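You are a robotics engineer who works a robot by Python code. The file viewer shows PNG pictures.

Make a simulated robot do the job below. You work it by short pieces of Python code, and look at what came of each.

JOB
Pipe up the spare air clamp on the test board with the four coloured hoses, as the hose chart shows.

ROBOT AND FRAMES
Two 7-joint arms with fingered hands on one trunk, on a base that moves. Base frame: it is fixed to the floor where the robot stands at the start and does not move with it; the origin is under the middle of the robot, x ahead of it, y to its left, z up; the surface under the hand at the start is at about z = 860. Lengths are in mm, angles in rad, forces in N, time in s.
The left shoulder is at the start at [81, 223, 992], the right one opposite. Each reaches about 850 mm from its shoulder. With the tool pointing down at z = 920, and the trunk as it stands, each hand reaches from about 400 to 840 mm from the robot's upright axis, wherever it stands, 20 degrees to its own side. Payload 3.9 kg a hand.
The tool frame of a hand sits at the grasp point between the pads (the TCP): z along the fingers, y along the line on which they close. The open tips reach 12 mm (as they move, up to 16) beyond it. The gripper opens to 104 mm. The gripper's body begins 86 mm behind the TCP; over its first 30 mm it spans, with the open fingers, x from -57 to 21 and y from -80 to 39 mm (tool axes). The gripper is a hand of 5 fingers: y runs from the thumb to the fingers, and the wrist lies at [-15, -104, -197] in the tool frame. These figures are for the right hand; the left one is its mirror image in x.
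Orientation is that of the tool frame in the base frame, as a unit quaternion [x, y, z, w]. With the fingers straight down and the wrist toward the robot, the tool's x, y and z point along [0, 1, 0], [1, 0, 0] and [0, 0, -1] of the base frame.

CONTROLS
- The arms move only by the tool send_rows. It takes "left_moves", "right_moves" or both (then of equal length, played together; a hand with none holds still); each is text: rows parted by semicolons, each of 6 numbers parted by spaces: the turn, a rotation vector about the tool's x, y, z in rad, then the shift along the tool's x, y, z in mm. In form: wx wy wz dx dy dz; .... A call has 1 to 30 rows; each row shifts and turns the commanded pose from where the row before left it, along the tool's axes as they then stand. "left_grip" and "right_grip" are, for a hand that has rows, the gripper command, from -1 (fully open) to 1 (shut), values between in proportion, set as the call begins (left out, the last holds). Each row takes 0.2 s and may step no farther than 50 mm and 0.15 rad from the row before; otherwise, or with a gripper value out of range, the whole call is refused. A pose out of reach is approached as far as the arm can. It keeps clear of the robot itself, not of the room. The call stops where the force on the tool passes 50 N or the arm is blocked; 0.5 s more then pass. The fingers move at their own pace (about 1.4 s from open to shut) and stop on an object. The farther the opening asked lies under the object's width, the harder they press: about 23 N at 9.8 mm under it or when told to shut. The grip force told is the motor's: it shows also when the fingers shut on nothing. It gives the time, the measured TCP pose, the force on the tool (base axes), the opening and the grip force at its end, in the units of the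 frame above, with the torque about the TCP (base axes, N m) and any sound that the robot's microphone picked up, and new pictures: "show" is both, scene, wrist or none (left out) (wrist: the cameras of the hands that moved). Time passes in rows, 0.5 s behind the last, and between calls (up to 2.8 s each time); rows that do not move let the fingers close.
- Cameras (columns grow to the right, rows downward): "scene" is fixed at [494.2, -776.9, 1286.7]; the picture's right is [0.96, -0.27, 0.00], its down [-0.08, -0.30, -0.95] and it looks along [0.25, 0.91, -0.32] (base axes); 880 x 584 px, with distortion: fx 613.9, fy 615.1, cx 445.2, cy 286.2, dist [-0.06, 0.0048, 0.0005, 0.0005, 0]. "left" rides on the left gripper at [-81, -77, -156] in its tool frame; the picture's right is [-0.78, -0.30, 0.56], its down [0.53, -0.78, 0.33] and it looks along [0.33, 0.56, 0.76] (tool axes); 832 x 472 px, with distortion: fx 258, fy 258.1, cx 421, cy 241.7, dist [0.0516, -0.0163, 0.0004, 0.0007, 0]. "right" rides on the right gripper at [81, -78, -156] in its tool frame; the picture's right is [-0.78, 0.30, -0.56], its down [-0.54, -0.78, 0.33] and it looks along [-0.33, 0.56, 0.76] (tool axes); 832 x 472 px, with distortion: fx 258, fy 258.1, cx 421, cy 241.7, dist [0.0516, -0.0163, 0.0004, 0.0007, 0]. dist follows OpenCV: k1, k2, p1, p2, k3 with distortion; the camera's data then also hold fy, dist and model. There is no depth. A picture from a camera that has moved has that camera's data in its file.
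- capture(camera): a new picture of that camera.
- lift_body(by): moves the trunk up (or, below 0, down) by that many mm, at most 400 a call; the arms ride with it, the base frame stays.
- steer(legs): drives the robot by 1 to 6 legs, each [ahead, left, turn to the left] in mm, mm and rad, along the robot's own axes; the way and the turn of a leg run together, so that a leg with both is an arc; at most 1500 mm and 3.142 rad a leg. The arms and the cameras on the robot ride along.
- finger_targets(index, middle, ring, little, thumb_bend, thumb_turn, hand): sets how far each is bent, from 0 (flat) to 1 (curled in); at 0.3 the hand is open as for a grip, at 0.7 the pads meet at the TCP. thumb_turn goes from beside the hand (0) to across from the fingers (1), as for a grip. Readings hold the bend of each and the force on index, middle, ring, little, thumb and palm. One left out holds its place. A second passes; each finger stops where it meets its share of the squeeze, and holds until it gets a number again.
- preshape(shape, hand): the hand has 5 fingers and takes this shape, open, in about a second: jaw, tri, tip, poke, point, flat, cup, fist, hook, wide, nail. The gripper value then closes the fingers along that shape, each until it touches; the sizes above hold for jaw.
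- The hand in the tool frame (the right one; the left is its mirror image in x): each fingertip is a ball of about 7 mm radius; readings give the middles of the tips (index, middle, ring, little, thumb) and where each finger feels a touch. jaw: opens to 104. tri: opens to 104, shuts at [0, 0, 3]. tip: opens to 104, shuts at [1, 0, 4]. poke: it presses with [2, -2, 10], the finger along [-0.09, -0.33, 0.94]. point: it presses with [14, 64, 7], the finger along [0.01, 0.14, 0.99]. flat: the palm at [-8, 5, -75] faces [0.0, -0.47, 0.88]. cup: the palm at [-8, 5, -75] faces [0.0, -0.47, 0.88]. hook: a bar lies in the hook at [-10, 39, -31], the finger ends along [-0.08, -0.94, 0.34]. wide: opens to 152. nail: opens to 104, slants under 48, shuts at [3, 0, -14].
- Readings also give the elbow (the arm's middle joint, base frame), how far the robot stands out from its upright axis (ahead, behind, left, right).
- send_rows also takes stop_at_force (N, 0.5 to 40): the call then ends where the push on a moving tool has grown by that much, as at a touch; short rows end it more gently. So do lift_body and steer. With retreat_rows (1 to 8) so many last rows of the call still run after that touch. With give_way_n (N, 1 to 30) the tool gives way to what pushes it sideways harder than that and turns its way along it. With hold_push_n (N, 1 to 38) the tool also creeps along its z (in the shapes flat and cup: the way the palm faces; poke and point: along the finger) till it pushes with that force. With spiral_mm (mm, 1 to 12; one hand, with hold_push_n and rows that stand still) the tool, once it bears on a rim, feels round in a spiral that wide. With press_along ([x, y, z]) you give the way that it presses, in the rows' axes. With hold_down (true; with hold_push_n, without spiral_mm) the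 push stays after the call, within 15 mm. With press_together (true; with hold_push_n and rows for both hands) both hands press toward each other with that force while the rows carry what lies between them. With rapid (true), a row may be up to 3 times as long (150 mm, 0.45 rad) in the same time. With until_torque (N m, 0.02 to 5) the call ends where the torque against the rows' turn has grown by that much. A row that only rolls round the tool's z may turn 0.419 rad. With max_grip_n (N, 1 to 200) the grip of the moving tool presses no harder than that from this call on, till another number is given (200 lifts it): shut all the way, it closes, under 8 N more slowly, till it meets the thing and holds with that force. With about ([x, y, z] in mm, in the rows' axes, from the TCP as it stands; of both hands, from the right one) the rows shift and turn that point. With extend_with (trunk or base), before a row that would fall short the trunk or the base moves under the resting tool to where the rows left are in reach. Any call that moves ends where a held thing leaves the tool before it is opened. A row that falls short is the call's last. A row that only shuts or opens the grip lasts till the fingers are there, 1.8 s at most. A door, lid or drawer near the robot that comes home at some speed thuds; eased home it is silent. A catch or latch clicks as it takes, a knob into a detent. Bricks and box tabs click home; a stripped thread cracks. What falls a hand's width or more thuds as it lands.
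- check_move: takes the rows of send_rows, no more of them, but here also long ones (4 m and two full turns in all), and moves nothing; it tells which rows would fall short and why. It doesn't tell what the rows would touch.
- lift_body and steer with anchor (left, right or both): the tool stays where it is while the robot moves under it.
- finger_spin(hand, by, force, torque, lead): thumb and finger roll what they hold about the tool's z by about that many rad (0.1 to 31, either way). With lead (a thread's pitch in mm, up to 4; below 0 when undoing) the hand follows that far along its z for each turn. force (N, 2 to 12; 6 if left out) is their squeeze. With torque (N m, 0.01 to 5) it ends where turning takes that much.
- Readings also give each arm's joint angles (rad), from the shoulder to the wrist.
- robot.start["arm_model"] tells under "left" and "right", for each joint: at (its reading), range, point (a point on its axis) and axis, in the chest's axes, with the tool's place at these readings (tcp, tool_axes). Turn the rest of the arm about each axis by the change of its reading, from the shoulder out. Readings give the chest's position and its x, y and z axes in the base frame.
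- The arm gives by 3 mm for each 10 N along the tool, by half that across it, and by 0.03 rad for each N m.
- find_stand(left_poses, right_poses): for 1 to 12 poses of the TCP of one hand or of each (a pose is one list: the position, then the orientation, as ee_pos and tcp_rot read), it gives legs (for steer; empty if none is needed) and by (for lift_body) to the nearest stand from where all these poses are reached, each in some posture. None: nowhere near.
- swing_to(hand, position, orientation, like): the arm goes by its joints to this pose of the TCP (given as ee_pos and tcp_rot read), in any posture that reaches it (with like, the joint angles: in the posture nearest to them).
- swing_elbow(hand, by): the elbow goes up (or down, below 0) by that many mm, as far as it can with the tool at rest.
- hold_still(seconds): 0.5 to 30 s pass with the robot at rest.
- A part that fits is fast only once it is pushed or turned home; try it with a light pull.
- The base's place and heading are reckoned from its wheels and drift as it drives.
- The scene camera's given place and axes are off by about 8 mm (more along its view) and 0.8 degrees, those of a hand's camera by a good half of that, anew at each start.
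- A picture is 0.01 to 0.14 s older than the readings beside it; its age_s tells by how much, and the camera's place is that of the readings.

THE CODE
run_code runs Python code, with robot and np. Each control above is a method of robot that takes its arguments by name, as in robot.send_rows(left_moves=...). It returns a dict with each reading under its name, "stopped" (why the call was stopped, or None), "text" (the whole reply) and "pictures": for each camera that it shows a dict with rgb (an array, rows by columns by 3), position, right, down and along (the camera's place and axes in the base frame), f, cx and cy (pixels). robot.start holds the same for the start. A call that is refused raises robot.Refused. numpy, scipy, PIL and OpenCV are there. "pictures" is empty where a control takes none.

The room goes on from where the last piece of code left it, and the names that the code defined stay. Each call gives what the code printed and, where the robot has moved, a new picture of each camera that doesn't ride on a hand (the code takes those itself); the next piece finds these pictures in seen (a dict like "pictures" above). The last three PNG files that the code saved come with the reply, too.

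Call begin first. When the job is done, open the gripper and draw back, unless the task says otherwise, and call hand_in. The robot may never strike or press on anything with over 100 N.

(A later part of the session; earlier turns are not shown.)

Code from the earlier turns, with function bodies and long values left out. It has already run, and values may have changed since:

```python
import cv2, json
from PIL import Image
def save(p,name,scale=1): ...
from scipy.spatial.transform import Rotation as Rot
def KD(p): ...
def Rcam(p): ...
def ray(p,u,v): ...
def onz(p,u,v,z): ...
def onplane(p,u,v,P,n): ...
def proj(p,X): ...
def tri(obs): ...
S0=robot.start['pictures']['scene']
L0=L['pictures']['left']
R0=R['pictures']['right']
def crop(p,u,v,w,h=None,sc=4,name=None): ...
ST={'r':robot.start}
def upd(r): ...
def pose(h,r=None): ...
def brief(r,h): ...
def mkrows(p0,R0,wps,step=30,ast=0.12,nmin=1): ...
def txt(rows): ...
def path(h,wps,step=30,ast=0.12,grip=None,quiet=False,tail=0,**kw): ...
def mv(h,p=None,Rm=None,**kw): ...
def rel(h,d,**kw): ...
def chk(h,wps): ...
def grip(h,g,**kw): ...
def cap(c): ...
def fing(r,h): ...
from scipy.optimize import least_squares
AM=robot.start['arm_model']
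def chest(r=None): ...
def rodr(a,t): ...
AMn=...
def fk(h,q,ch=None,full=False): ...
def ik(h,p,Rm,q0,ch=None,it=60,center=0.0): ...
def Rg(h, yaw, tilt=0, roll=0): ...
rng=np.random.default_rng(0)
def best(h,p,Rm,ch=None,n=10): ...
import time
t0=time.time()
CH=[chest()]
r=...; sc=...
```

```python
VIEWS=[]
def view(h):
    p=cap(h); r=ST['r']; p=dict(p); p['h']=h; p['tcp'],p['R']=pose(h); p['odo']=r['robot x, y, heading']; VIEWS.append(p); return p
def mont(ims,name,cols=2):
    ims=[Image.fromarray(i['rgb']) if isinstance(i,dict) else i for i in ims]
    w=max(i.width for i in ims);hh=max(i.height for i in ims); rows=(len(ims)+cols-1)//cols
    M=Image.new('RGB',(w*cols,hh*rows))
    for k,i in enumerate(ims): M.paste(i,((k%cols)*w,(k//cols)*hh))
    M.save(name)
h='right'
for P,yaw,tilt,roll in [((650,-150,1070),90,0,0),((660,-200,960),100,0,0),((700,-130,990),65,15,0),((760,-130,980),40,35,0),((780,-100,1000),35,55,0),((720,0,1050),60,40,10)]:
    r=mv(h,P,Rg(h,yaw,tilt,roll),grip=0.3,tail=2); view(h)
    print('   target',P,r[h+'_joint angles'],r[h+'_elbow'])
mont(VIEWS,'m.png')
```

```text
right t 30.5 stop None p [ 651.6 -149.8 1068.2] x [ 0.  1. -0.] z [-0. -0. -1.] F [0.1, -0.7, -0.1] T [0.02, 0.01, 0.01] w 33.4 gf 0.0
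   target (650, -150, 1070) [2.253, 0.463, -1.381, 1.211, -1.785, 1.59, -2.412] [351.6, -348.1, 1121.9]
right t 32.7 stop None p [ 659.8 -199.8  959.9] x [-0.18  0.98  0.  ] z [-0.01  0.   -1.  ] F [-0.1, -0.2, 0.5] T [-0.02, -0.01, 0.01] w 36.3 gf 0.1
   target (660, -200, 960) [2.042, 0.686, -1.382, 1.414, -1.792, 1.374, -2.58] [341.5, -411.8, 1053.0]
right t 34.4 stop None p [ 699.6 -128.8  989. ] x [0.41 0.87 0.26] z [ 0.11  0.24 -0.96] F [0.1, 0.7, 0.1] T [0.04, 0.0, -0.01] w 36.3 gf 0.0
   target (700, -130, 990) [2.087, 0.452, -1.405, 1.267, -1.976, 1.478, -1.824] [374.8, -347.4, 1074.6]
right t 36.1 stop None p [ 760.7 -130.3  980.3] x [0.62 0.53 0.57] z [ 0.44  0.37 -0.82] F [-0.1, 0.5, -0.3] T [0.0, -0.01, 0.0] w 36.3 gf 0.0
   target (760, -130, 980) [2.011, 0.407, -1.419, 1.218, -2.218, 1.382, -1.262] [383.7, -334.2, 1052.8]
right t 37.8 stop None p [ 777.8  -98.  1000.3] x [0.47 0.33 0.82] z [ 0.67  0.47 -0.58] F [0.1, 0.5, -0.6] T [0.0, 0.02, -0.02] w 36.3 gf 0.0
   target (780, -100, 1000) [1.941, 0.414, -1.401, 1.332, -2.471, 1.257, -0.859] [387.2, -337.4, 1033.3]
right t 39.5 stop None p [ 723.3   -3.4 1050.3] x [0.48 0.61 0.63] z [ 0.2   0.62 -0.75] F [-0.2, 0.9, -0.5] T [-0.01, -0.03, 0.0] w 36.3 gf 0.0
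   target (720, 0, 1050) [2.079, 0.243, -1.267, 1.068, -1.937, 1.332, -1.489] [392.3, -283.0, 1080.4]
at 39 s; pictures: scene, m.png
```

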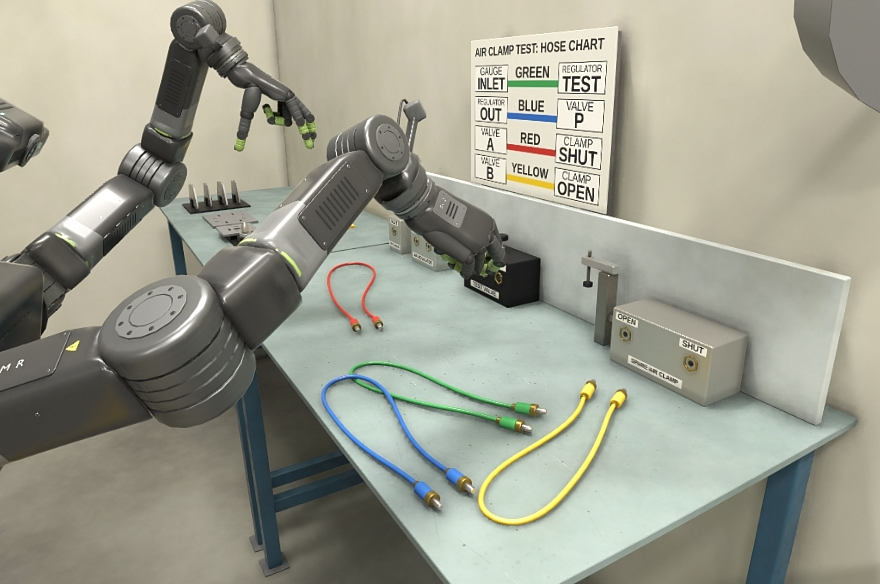

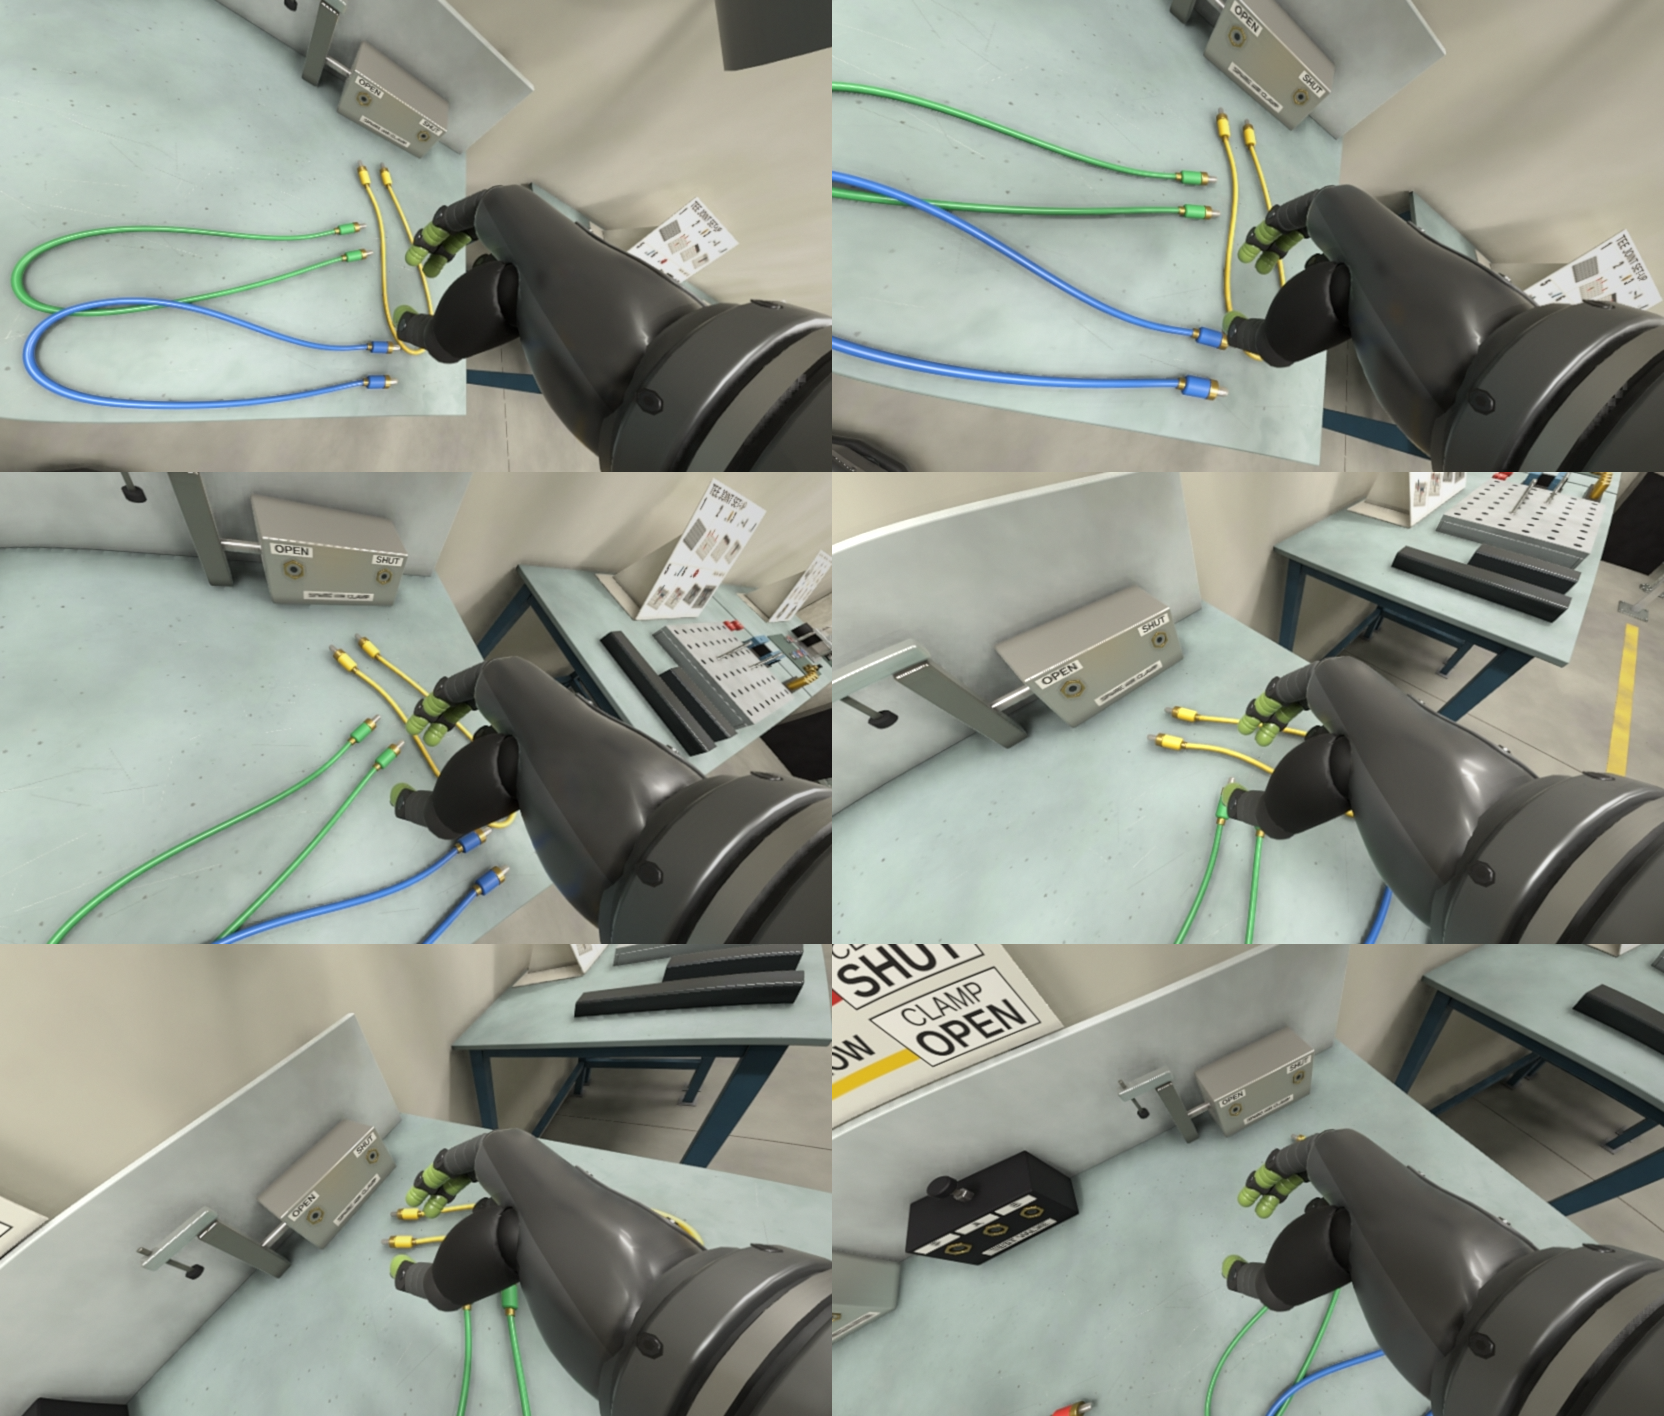

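```python
mv('right',(600,-250,1150),Rg('right',90),tail=1); view('right')
h='left'; n0=len(VIEWS)
for P,yaw,tilt,roll in [((560,380,1070),-90,0,0),((600,330,970),-80,10,0),((640,480,1000),-50,25,0),((680,600,1020),-20,45,0),((660,620,1050),0,70,0),((720,400,1020),-20,50,-10),((680,150,1050),-75,15,0),((600,50,1080),-100,0,0)]:
    r=mv(h,P,Rg(h,yaw,tilt,roll),grip=0.3,tail=2); view(h)
    print('   target',P,r[h+'_joint angles'],r[h+'_elbow'])
mont(VIEWS[n0:],'m.png')
```

```text
right t 42.7 stop None p [ 597.7 -247.3 1148.9] x [ 0.  1. -0.] z [ 0. -0. -1.] F [-0.6, -0.1, 0.8] T [0.0, -0.01, -0.01] w 36.3 gf 0.0
left t 45.3 stop None p [ 559.1  379.2 1072.5] x [0. 1. 0.] z [ 0.  0. -1.] F [-0.8, 0.2, -0.5] T [0.0, -0.01, 0.02] w 36.2 gf 0.1
   target (560, 380, 1070) [2.26, 1.04, -1.274, 1.471, 1.456, -1.676, 0.412] [242.6, 496.8, 1077.1]
left t 46.8 stop None p [599.4 330.2 969.8] x [-0.17  0.97 -0.17] z [ 0.03 -0.17 -0.99] F [0.1, 0.2, -0.3] T [0.03, -0.04, -0.04] w 36.2 gf 0.0
   target (600, 330, 970) [2.014, 1.07, -1.312, 1.639, 1.367, -1.415, 0.794] [249.9, 502.0, 1035.4]
left t 48.5 stop None p [640.1 480.4 997.9] x [-0.58  0.69 -0.43] z [ 0.27 -0.33 -0.9 ] F [0.5, -0.3, -0.8] T [0.04, 0.02, -0.02] w 36.2 gf 0.1
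   target (640, 480, 1000) [2.068, 1.155, -1.335, 1.318, 1.309, -1.316, 0.99] [225.2, 515.0, 1032.1]
left t 50.5 stop None p [ 679.5  600.  1021.5] x [-0.66  0.24 -0.71] z [ 0.67 -0.24 -0.7 ] F [0.3, 0.1, 0.2] T [0.01, 0.02, 0.01] w 36.2 gf 0.1
   target (680, 600, 1020) [2.032, 1.162, -1.33, 1.121, 1.066, -1.094, 1.456] [226.3, 517.3, 1030.8]
left t 51.9 stop None p [ 657.9  620.8 1049.9] x [-0.34 -0.   -0.94] z [ 0.94  0.   -0.34] F [0.2, -0.5, 0.5] T [0.03, 0.02, 0.0] w 36.2 gf 0.0
   target (660, 620, 1050) [1.887, 1.319, -1.3, 1.463, 0.569, -1.011, 2.309] [182.2, 534.7, 1006.6]
left t 54.4 stop None p [ 722.3  398.7 1019.8] x [-0.65  0.1  -0.75] z [ 0.68 -0.36 -0.64] F [0.3, -0.1, 0.0] T [-0.01, 0.03, 0.0] w 36.3 gf 0.1
   target (720, 400, 1020) [2.012, 0.96, -1.34, 1.396, 0.981, -1.297, 2.016] [279.0, 479.6, 1036.0]
left t 57.9 stop None p [ 677.2  151.4 1047.9] x [-0.25  0.93 -0.26] z [ 0.07 -0.25 -0.97] F [1.4, -0.8, -0.5] T [-0.01, 0.01, -0.02] w 36.3 gf 0.1
   target (680, 150, 1050) [2.168, 0.517, -1.344, 1.244, 1.306, -1.497, 1.065] [353.8, 370.4, 1095.3]
left t 59.5 stop None p [ 599.6   51.6 1082.3] x [ 0.18  0.98 -0.  ] z [ 0. -0. -1.] F [0.0, 0.7, -0.6] T [-0.03, 0.02, -0.01] w 36.3 gf 0.0
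   target (600, 50, 1080) [2.271, 0.344, -1.319, 1.319, 1.41, -1.609, 0.799] [363.3, 312.0, 1137.9]
at 60 s; pictures: scene, m.png
```

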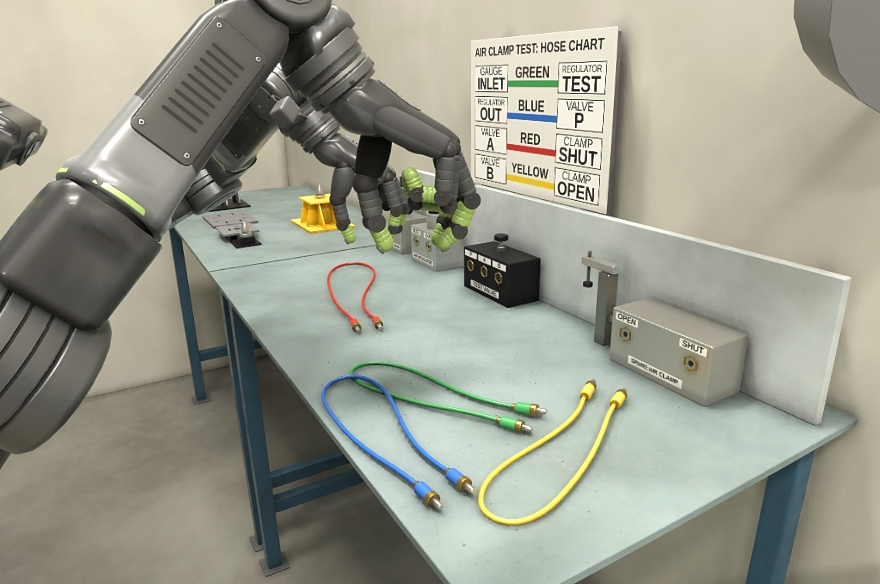

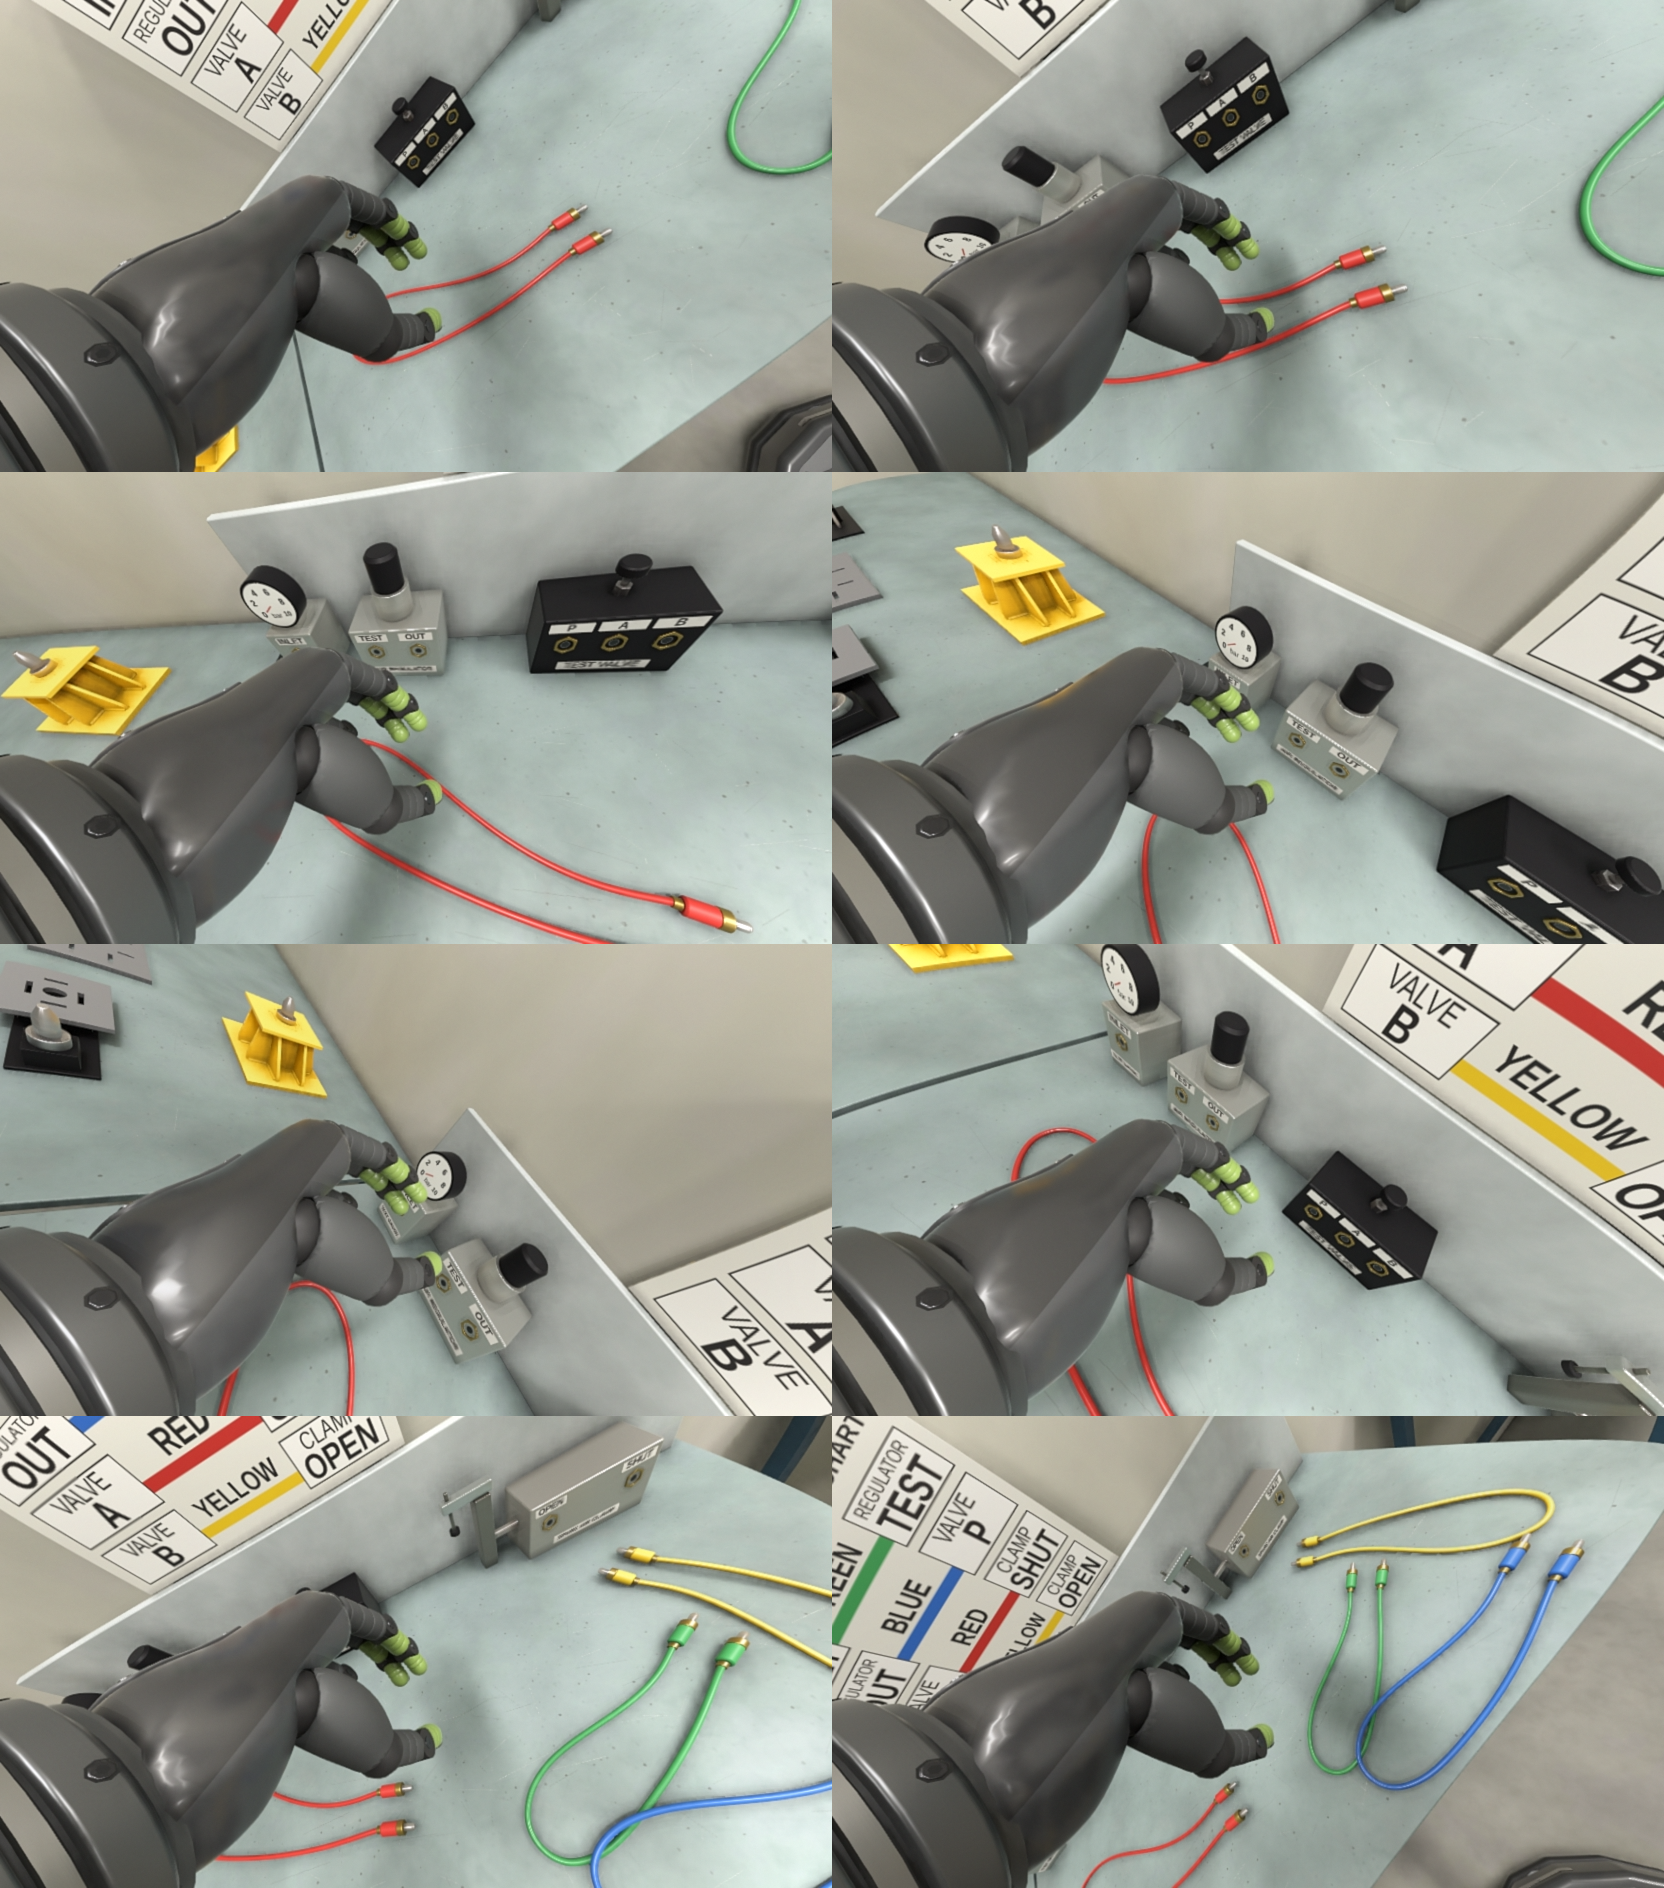

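```python
for p,h in((L0,'left'),(R0,'right')):
    q=dict(p);q['h']=h;q['tcp'],q['R']=pose(h,robot.start);VIEWS.append(q)
Sv=dict(S0);Sv['h']='scene';VIEWS.append(Sv)
# nominal hand-eye
HE={}
for h in('left','right'):
    vs=[v for v in VIEWS if v['h']==h]
    ts=np.array([v['R'].T@(v['position']-v['tcp']) for v in vs]); Rs=Rot.from_matrix([v['R'].T@Rcam(v) for v in vs])
    HE[h]=(ts.mean(0),Rs.mean().as_matrix()); print(h,ts.mean(0),ts.std(0),np.degrees((Rs*Rs.mean().inv()).magnitude()).round(2))
CAL={'left':np.zeros(6),'right':np.zeros(6),'scene':np.zeros(6)}
def cal(p,c=None,h=None):
    h=h or p['h']; c=CAL[h] if c is None else c; M=Rcam(p); q=dict(p)
    q['position']=np.array(p['position'])+M@c[:3]; M=M@Rot.from_rotvec(c[3:]).as_matrix()
    q['right'],q['down'],q['along']=M.T; return q
polyR=np.array([(380,300),(400,228),(440,190),(490,172),(540,176),(640,240),(720,285),(832,290),(832,472),(590,472),(515,350),(440,372),(380,340)])
def mask(v):
    m=np.full(v['rgb'].shape[:2],255,np.uint8)
    if v['h']=='right': cv2.fillPoly(m,[polyR],0)
    elif v['h']=='left': cv2.fillPoly(m,[np.c_[832-polyR[:,0],polyR[:,1]]],0)
    else: cv2.fillPoly(m,[np.array([(0,0),(460,0),(460,205),(180,205),(0,470)])],0)
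    return m
def fproj(p,X):
    Xc=(X-p['position'])@Rcam(p); z=Xc[...,2]; zz=np.where(z>1,z,1); x=Xc[...,0]/zz;y=Xc[...,1]/zz; r2=x*x+y*y; k1,k2,p1,p2,_=p['dist']
    g=1+k1*r2+k2*r2*r2; u=(x*g+2*p1*x*y+p2*(r2+2*x*x))*p['f']+p['cx']; v=(y*g+p1*(r2+2*y*y)+2*p2*x*y)*p['fy']+p['cy']
    bad=(z<=1)|(r2>3.6); return np.where(bad,-999,u),np.where(bad,-999,v)
def rect(p,O,a,b,w,hh,s=1.0,img=None,interp=cv2.INTER_CUBIC):
    i,j=np.meshgrid((np.arange(w)-(w-1)/2)*s,(np.arange(hh)-(hh-1)/2)*s)
    X=np.array(O,float)+i[...,None]*np.array(a)+j[...,None]*np.array(b); u,v=fproj(p,X)
    return cv2.remap(p['rgb'] if img is None else img,u.astype(np.float32),v.astype(np.float32),interp)
th=np.radians(15.2); N=np.array([np.cos(th),np.sin(th),0]); T=np.array([-N[1],N[0],0]); Z=np.array([0,0,1.])
ims=[Image.fromarray(rect(cal(v),N*945+T*80+Z*930,-T,-Z,1100,150,1.0)) for v in [VIEWS[i] for i in (0,2,3,6,7,8,9,10,12,13,17)]]
mont(ims,'m.png',1)
```

```text
left [ -81.    -76.9  -155.28] [0.72 0.86 0.97] [0.14 0.1  0.06 0.16 0.13 0.07 0.09 0.21 0.17]
right [  81.24  -77.69 -155.36] [1.   0.85 0.49] [0.07 0.04 0.1  0.14 0.09 0.19 0.1  0.07]
at 60 s; pictures: m.png
```

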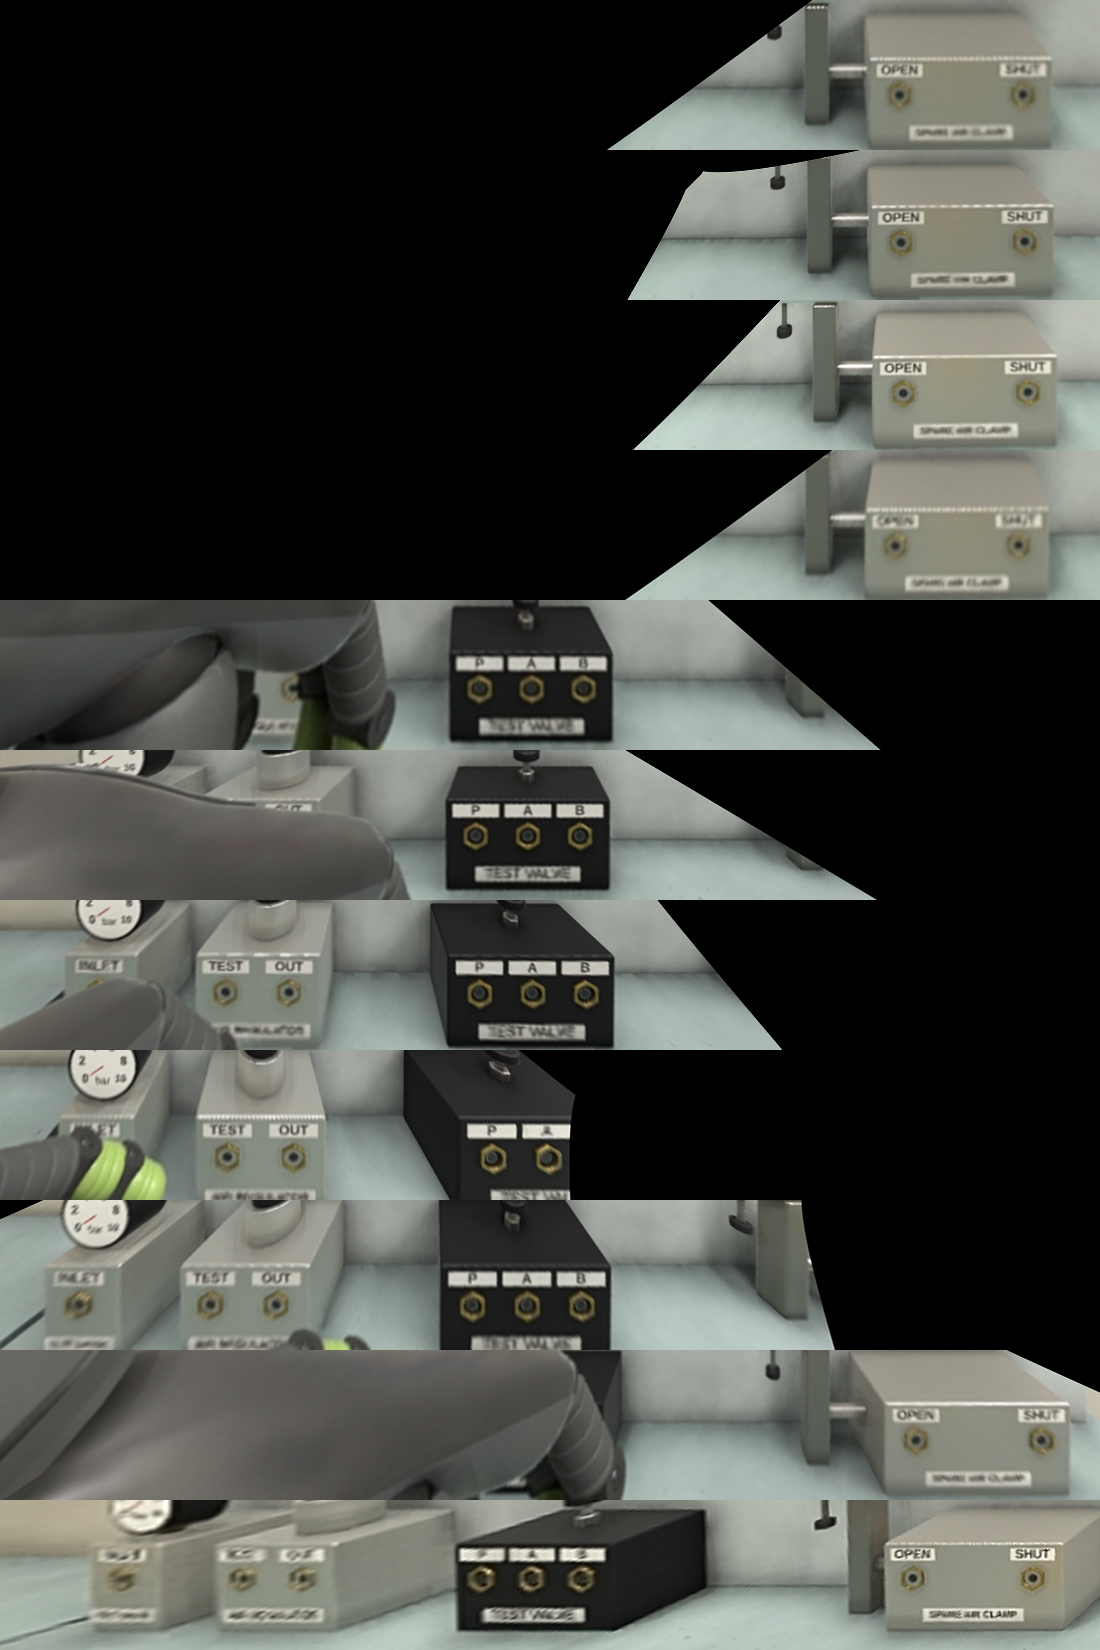

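```python
def B2(n,t,z): return N*n+T*t+Z*z
def nt(X): X=np.array(X); return np.stack([X@N,X@T,X@Z],-1)
def tabmask(v):
    hsv=cv2.cvtColor(cv2.GaussianBlur(v['rgb'],(0,0),1.5),cv2.COLOR_RGB2HSV)
    m=(hsv[...,0]>50)&(hsv[...,0]<100)&(hsv[...,1]<55)&(hsv[...,1]>10)&(hsv[...,2]>110)
    m=cv2.morphologyEx(m.astype(np.uint8)*255,cv2.MORPH_CLOSE,np.ones((5,5),np.uint8)); m=cv2.erode(m,np.ones((9,9),np.uint8))
    return m&mask(v)
def toprect(v,z0=860):
    p=cal(v); O=B2(730,50,z0); g=cv2.cvtColor(v['rgb'],cv2.COLOR_RGB2GRAY).astype(np.float32)
    im=rect(p,O,-T,-N,1100,440,1.0,g); m=rect(p,O,-T,-N,1100,440,1.0,tabmask(v),cv2.INTER_NEAREST)>0
    l=np.log(np.maximum(im,20)); b=cv2.GaussianBlur(l,(0,0),1.3)-cv2.GaussianBlur(l,(0,0),4)
    return b*m,m
def topX(u,v,z0=860): return B2(730,50,z0)-T*(u-549.5)-N*(v-219.5)
def subpix(r):
    _,mx,_,(x,y)=cv2.minMaxLoc(r)
    if not(0<x<r.shape[1]-1 and 0<y<r.shape[0]-1): return -1,x,y
    f=lambda a,b,c:0.5*(a-c)/(a-2*b+c-1e-12)
    return mx,x+f(r[y,x-1],r[y,x],r[y,x+1]),y+f(r[y-1,x],r[y,x],r[y+1,x])
def tabmatch(vs,W=30,S=18,z0=860,thr=0.55,step=45,pairs=None):
    TR=[toprect(v,z0) for v in vs]; out=[]; cs=[cal(v) for v in vs]
    for i in range(len(vs)):
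      for j in range(i+1,len(vs)):
        if pairs and not pairs(i,j): continue
        (a,ma),(b,mb)=TR[i],TR[j]; both=ma&mb
        for y in range(W+S,440-W-S,step):
          for x in range(W+S,1100-W-S,step):
            if both[y-W:y+W+1,x-W:x+W+1].mean()<0.7: continue
            mx,dx,dy=subpix(cv2.matchTemplate(b[y-W-S:y+W+S+1,x-W-S:x+W+S+1],a[y-W:y+W+1,x-W:x+W+1],cv2.TM_CCOEFF_NORMED))
            if mx>thr: out.append((i,j,np.array(fproj(cs[i],topX(x,y,z0))),np.array(fproj(cs[j],topX(x+dx-S,y+dy-S,z0))),mx))
    return out
t0=time.time();TM=tabmatch(VIEWS);print(len(TM),time.time()-t0)
from collections import Counter
print(sorted(Counter((m[0],m[1]) for m in TM).items()))
mont([Image.fromarray(np.clip(128+toprect(VIEWS[i])[0]*3000,0,255).astype(np.uint8)) for i in (0,13,17)],'m.png',1)
```

```text
1538 8.038390636444092
[((0, 1), 27), ((0, 2), 33), ((0, 3), 18), ((0, 4), 10), ((0, 5), 20), ((0, 6), 43), ((0, 8), 4), ((0, 9), 3), ((0, 12), 2), ((0, 13), 29), ((0, 14), 17), ((0, 15), 8), ((0, 16), 34), ((1, 2), 21), ((1, 3), 13), ((1, 4), 8), ((1, 5), 5), ((1, 6), 22), ((1, 8), 1), ((1, 13), 17), ((1, 14), 13), ((1, 15), 1), ((1, 16), 18), ((1, 17), 1), ((2, 3), 20), ((2, 4), 10), ((2, 5), 14), ((2, 6), 27), ((2, 8), 2), ((2, 13), 33), ((2, 14), 18), ((2, 15), 13), ((2, 16), 25), ((3, 4), 11), ((3, 5), 8), ((3, 6), 15), ((3, 8), 1), ((3, 13), 21), ((3, 14), 9), ((3, 15), 14), ((3, 16), 14), ((4, 5), 4), ((4, 6), 9), ((4, 8), 1), ((4, 13), 9), ((4, 14), 5), ((4, 15), 9), ((4, 16), 8), ((5, 6), 20), ((5, 7), 31), ((5, 8), 27), ((5, 9), 25), ((5, 10), 4), ((5, 12), 9), ((5, 13), 16), ((5, 14), 6), ((5, 15), 35), ((5, 16), 34), ((6, 12), 1), ((6, 13), 24), ((6, 14), 13), ((6, 16), 37), ((7, 8), 49), ((7, 9), 24), ((7, 12), 15), ((7, 13), 25), ((7, 14), 11), ((7, 15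), 61), ((7, 16), 16), ((7, 17), 1), ((8, 9), 15), ((8, 12), 8), ((8, 13), 25), ((8, 14), 10), ((8, 15), 48), ((8, 16), 24), ((8, 17), 2), ((9, 10), 3), ((9, 12), 10), ((9, 14), 6), ((9, 15), 19), ((9, 16), 12), ((12, 15), 9), ((12, 16), 8), ((13, 14), 21), ((13, 15), 35), ((13, 16), 30), ((14, 15), 22), ((14, 16), 19), ((14, 17), 19), ((15, 16), 32), ((15, 17), 9)]
at 60 s; pictures: m.png
```

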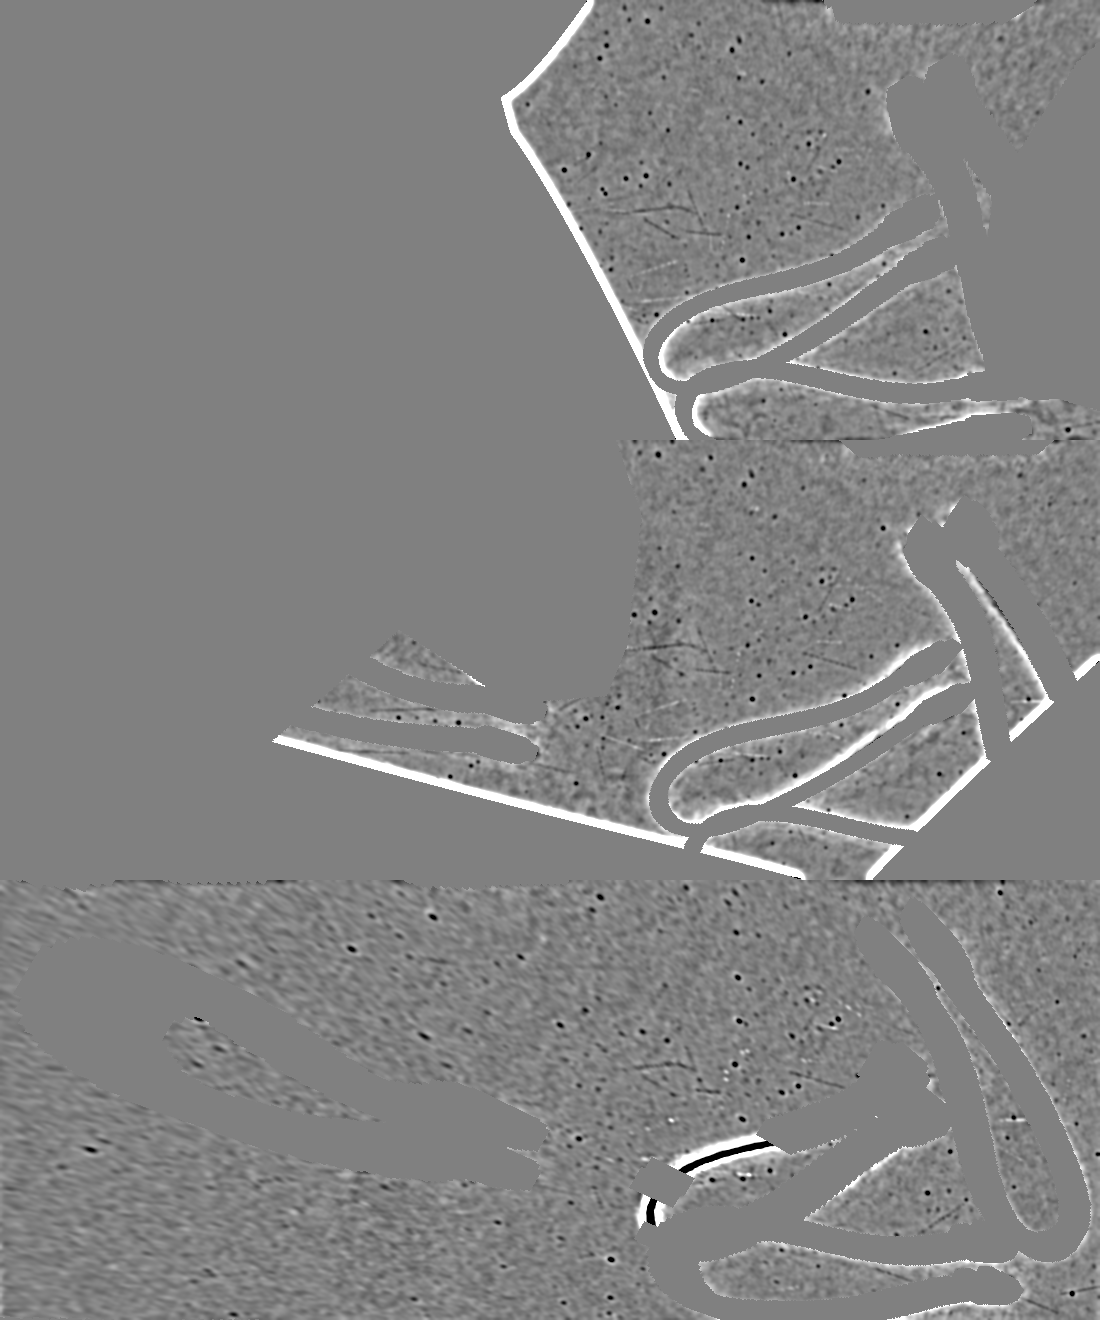

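```python
def toprect(v,z0=860,p=None):
    p=p or cal(v); O=B2(730,50,z0); g=cv2.cvtColor(v['rgb'],cv2.COLOR_RGB2GRAY).astype(np.float32)
    hsv=cv2.cvtColor(cv2.GaussianBlur(v['rgb'],(0,0),1),cv2.COLOR_RGB2HSV)
    tm=tabmask(v)&cv2.erode((hsv[...,1]<70).astype(np.uint8)*255,np.ones((7,7),np.uint8))
    im=rect(p,O,-T,-N,1100,440,1.0,g); m=cv2.erode(rect(p,O,-T,-N,1100,440,1.0,tm,cv2.INTER_NEAREST),np.ones((5,5),np.uint8))>0
    l=np.log(np.maximum(im,20))*m; mf=m.astype(np.float32); G=lambda a,s:cv2.GaussianBlur(a,(0,0),s)
    b=G(l,1.3)/(G(mf,1.3)+1e-6)-G(l,4)/(G(mf,4)+1e-6); m=cv2.erode(m.astype(np.uint8),np.ones((5,5),np.uint8))>0
    return (np.clip(b,-0.08,0.01)*m).astype(np.float32),m
def und(p,uv):
    K,D=KD(p); n=cv2.undistortPointsIter(np.array(uv,float).reshape(-1,1,2),K,D,None,None,(3,50,1e-9))[:,0]; return np.c_[n,np.ones(len(n))]
def BA(TM,vs,pts=[]):
    I=np.array([m[0] for m in TM]);J=np.array([m[1] for m in TM])
    A=np.array([und(vs[m[0]],m[2])[0] for m in TM]);Bv=np.array([und(vs[m[1]],m[3])[0] for m in TM])
    P0=np.array([v['position'] for v in vs]);M0=np.array([Rcam(v) for v in vs]);hi=np.array([['left','right','scene'].index(v['h']) for v in vs]);nv=len(vs)
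    PI=np.array([o[0] for o in pts],int);PK=np.array([o[1] for o in pts],int);PA=np.array([und(vs[o[0]],o[2])[0] for o in pts]).reshape(-1,3)
    def poses(x):
        c=x[:18].reshape(3,6)[hi]+x[19:19+6*nv].reshape(nv,6)*(hi<2)[:,None]
        return P0+np.einsum('nij,nj->ni',M0,c[:,:3]),M0@Rot.from_rotvec(c[:,3:]/300).as_matrix()
    def res(x):
        P,M=poses(x); z=x[18]
        def hit(I,A):
            d=np.einsum('nij,nj->ni',M[I],A); s=(z-P[I,2])/d[:,2]; return P[I]+d*s[:,None],s
        Xa,sa=hit(I,A);Xb,sb=hit(J,Bv); sig=0.5*np.sqrt(sa**2+sb**2)/258
        r=((Xa-Xb)[:,:2]/sig[:,None]).ravel()*0.5; r=np.sign(r)*np.sqrt(np.log1p(r*r))
        pr=np.r_[(x[:12].reshape(2,6)/np.array([4,4,4,2.2,2.2,2.2])).ravel(),x[12:18]/np.array([8,8,15,4,4,4]),(x[18]-860)/10,(x[19:19+6*nv].reshape(nv,6)/np.array([.6,.6,.6,.45,.45,.45])).ravel()]
        return np.r_[r,pr]
    x0=np.r_[np.concatenate([np.r_[CAL[h][:3],CAL[h][3:]*300] for h in('left','right','scene')]),860,np.zeros(6*nv)]
    s=least_squares(res,x0,max_nfev=60); x=s.x; cov=np.linalg.inv(s.jac.T@s.jac)
    for k,h in enumerate(('left','right','scene')):
        CAL[h]=np.r_[x[6*k:6*k+3],x[6*k+3:6*k+6]/300]; print(h,x[6*k:6*k+3],np.degrees(CAL[h][3:]),'sd',np.sqrt(np.diag(cov))[6*k:6*k+6])
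    print('z',x[18],np.sqrt(cov[18,18]),'med res',np.median(np.abs(s.fun[:2*len(TM)])),'perview sd',x[19:].reshape(nv,6).std(0))
    for v,d in zip(vs,x[19:].reshape(nv,6)): v['dv']=np.r_[d[:3],d[3:]/300]*(v['h']!='scene')
    return x[18]
TM=tabmatch(VIEWS,S=24,thr=0.6);print(len(TM)); ZT=BA(TM,VIEWS)
TM=tabmatch(VIEWS,S=8,z0=ZT,thr=0.5);print(len(TM),sum(m[1]==17 for m in TM)); ZT=BA(TM,VIEWS)
def cv_(v): return cal(v,CAL[v['h']]+v.get('dv',0))
ims=[Image.fromarray(rect(cv_(v),N*945+T*80+Z*930,-T,-Z,1100,150,1.0)) for v in [VIEWS[i] for i in (0,3,5,8,9,10,12,13,17)]]
mont(ims,'m.png',1)
```

```text
2226
left [4.18 4.93 5.92] [-0.32  0.04 -0.11] sd [0.56 0.57 1.28 0.32 0.34 0.3 ]
right [3.98 1.37 2.45] [-0.45  0.05  0.12] sd [0.62 0.53 1.3  0.33 0.35 0.31]
scene [-9.84  0.92  2.72] [-0.33 -0.42  0.6 ] sd [3.37 2.27 2.65 0.55 0.95 0.48]
z 863.0293887391957 1.3270396531545199 med res 0.06205468288060379 perview sd [0.27 0.27 0.31 0.16 0.23 0.17]
2744 519
left [4.31 4.88 6.17] [-0.32  0.03 -0.12] sd [0.53 0.53 1.28 0.3  0.32 0.29]
right [3.9  1.3  2.63] [-0.45  0.06  0.13] sd [0.6  0.51 1.3  0.31 0.33 0.3 ]
scene [-10.37   0.49   1.84] [-0.36 -0.37  0.64] sd [2.   1.56 1.86 0.3  0.52 0.23]
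z 862.8204877152024 1.324601792320514 med res 0.044506066800451126 perview sd [0.28 0.29 0.34 0.17 0.23 0.17]
at 60 s; pictures: m.png
```

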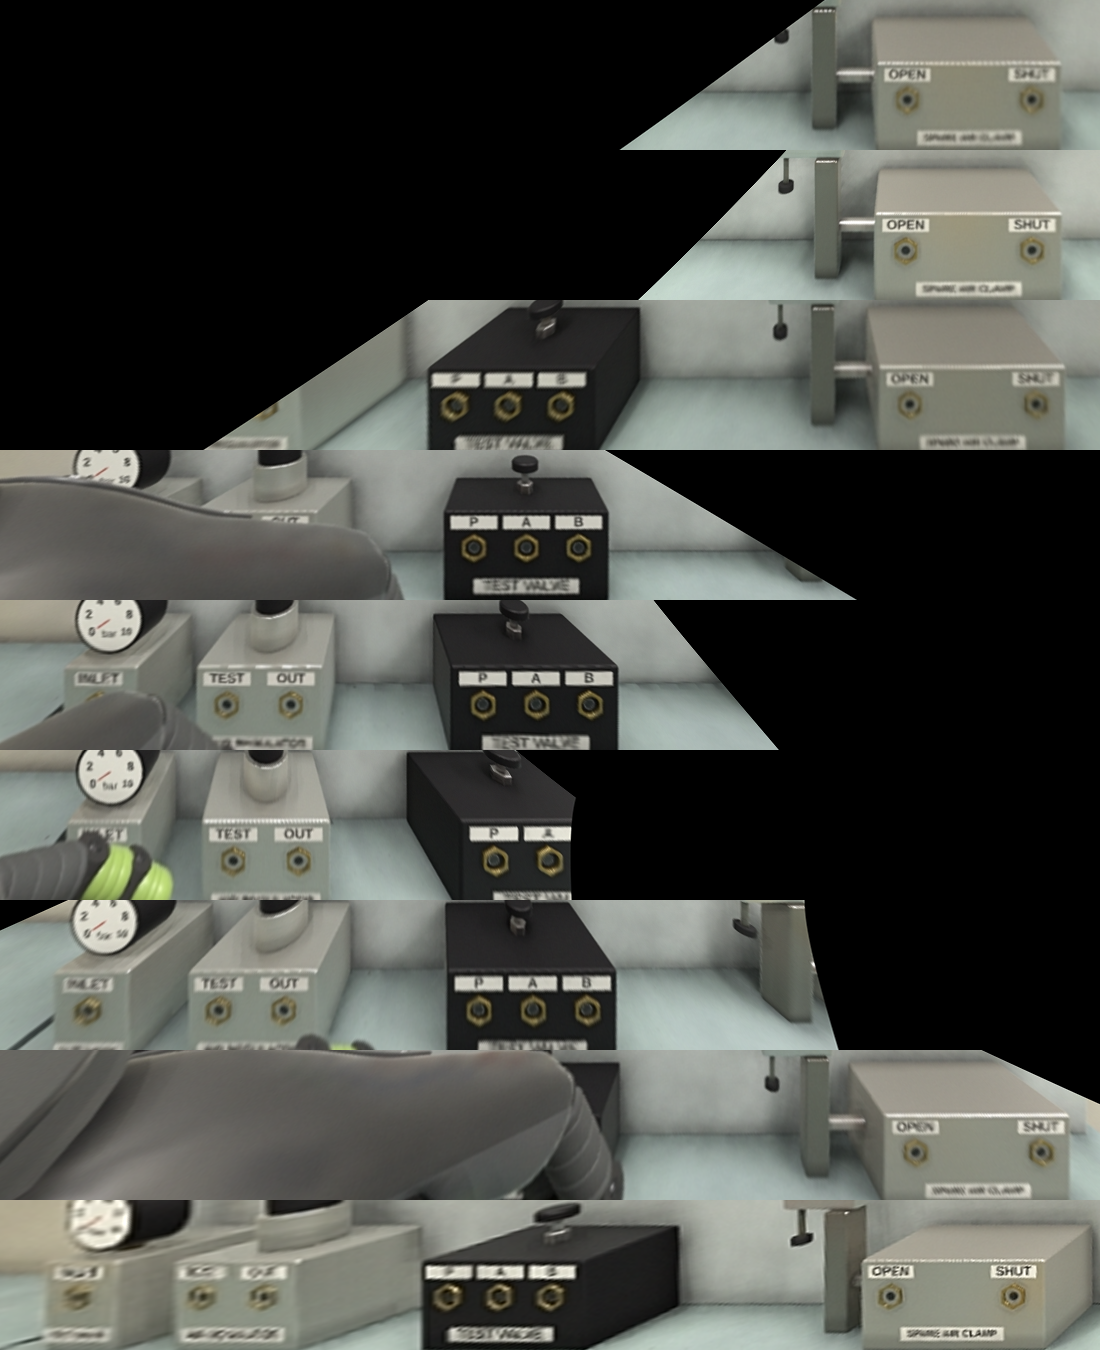

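```python
idx=(0,3,5,8,9,10,12,13,17)
ob={'INLET':{6:(88,1011),8:(76,1297)},'TEST':{4:(226,705),5:(232,861),6:(218,1010),8:(201,1297)},'OUT':{4:(291,705),5:(298,861),6:(284,1010),8:(262,1297)},
'P':{2:(455,406),3:(474,547),4:(483,705),5:(494,860),6:(479,1009),8:(447,1296)},'A':{2:(508,406),3:(526,547),4:(536,705),5:(549,860),6:(533,1009),8:(499,1296)},'B':{2:(561,406),3:(578,547),4:(589,705),6:(587,1009),8:(550,1296)},
'OPEN':{0:(907,99),1:(905,250),2:(910,404),7:(915,1152),8:(890,1296)},'SHUT':{0:(1031,99),1:(1031,250),2:(1035,404),7:(1041,1152),8:(1013,1296)}}
PORT={}
for k,o in ob.items():
    obs=[]
    for r_,(u,v) in o.items():
        p=cv_(VIEWS[idx[r_]]); X=B2(945,80,930)-T*(u-549.5)-Z*(v-150*r_-74.5); obs.append((p,*fproj(p,X)))
    X,e=tri(obs); PORT[k]=X; print(k,X,nt(X),e)
P_=np.array(list(PORT.values())); c=np.polyfit(P_[:,1],P_[:,0],1); print('heading',np.degrees(np.arctan(-c[0])),P_[:,0]-np.polyval(c,P_[:,1]))
ims=[]
for k,vi in (('OPEN',(2,3,4,13,17)),('P',(8,9,10,12,17)),('OUT',(9,10,11,12,17))):
    for i in vi: ims.append(Image.fromarray(rect(cv_(VIEWS[i]),PORT[k],-T,-Z,301,301,0.2)))
mont(ims,'m.png',5)
mont([crop(VIEWS[9],700,440,120,70,8),crop(VIEWS[1],370,380,120,70,8),crop(S0,440,492,120,70,8),crop(S0,520,416,120,70,8)],'m2.png',2)
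```

```text
INLET [758.89 735.79 918.81] [925.26 511.08 918.81] [0.4, 0.4]
TEST [791.53 623.62 917.2 ] [927.35 394.27 917.2 ] [0.6, 0.5, 0.3, 0.3]
OUT [807.06 564.86 917.6 ] [926.92 333.49 917.6 ] [0.6, 0.7, 0.6, 0.5]
P [854.3  391.48 918.1 ] [927.06 153.8  918.1 ] [0.6, 0.3, 0.6, 0.5, 0.6, 0.7]
A [867.49 343.43 918.02] [927.18 103.97 918.02] [0.6, 0.3, 0.8, 0.2, 0.5, 0.4]
B [880.65 295.6  917.84] [927.34  54.36 917.84] [0.8, 0.4, 0.8, 0.6, 0.6]
OPEN [968.49 -22.08 917.7 ] [ 928.82 -275.23  917.7 ] [0.3, 0.2, 0.5, 0.3, 0.2]
SHUT [1000.24 -137.23  917.34] [ 929.26 -394.68  917.34] [0.3, 0.2, 0.3, 0.4, 0.2]
heading 15.402910787319492 [-0.75  0.99  0.32 -0.19 -0.25 -0.26  0.06  0.08]
at 60 s; pictures: m.png, m2.png
```

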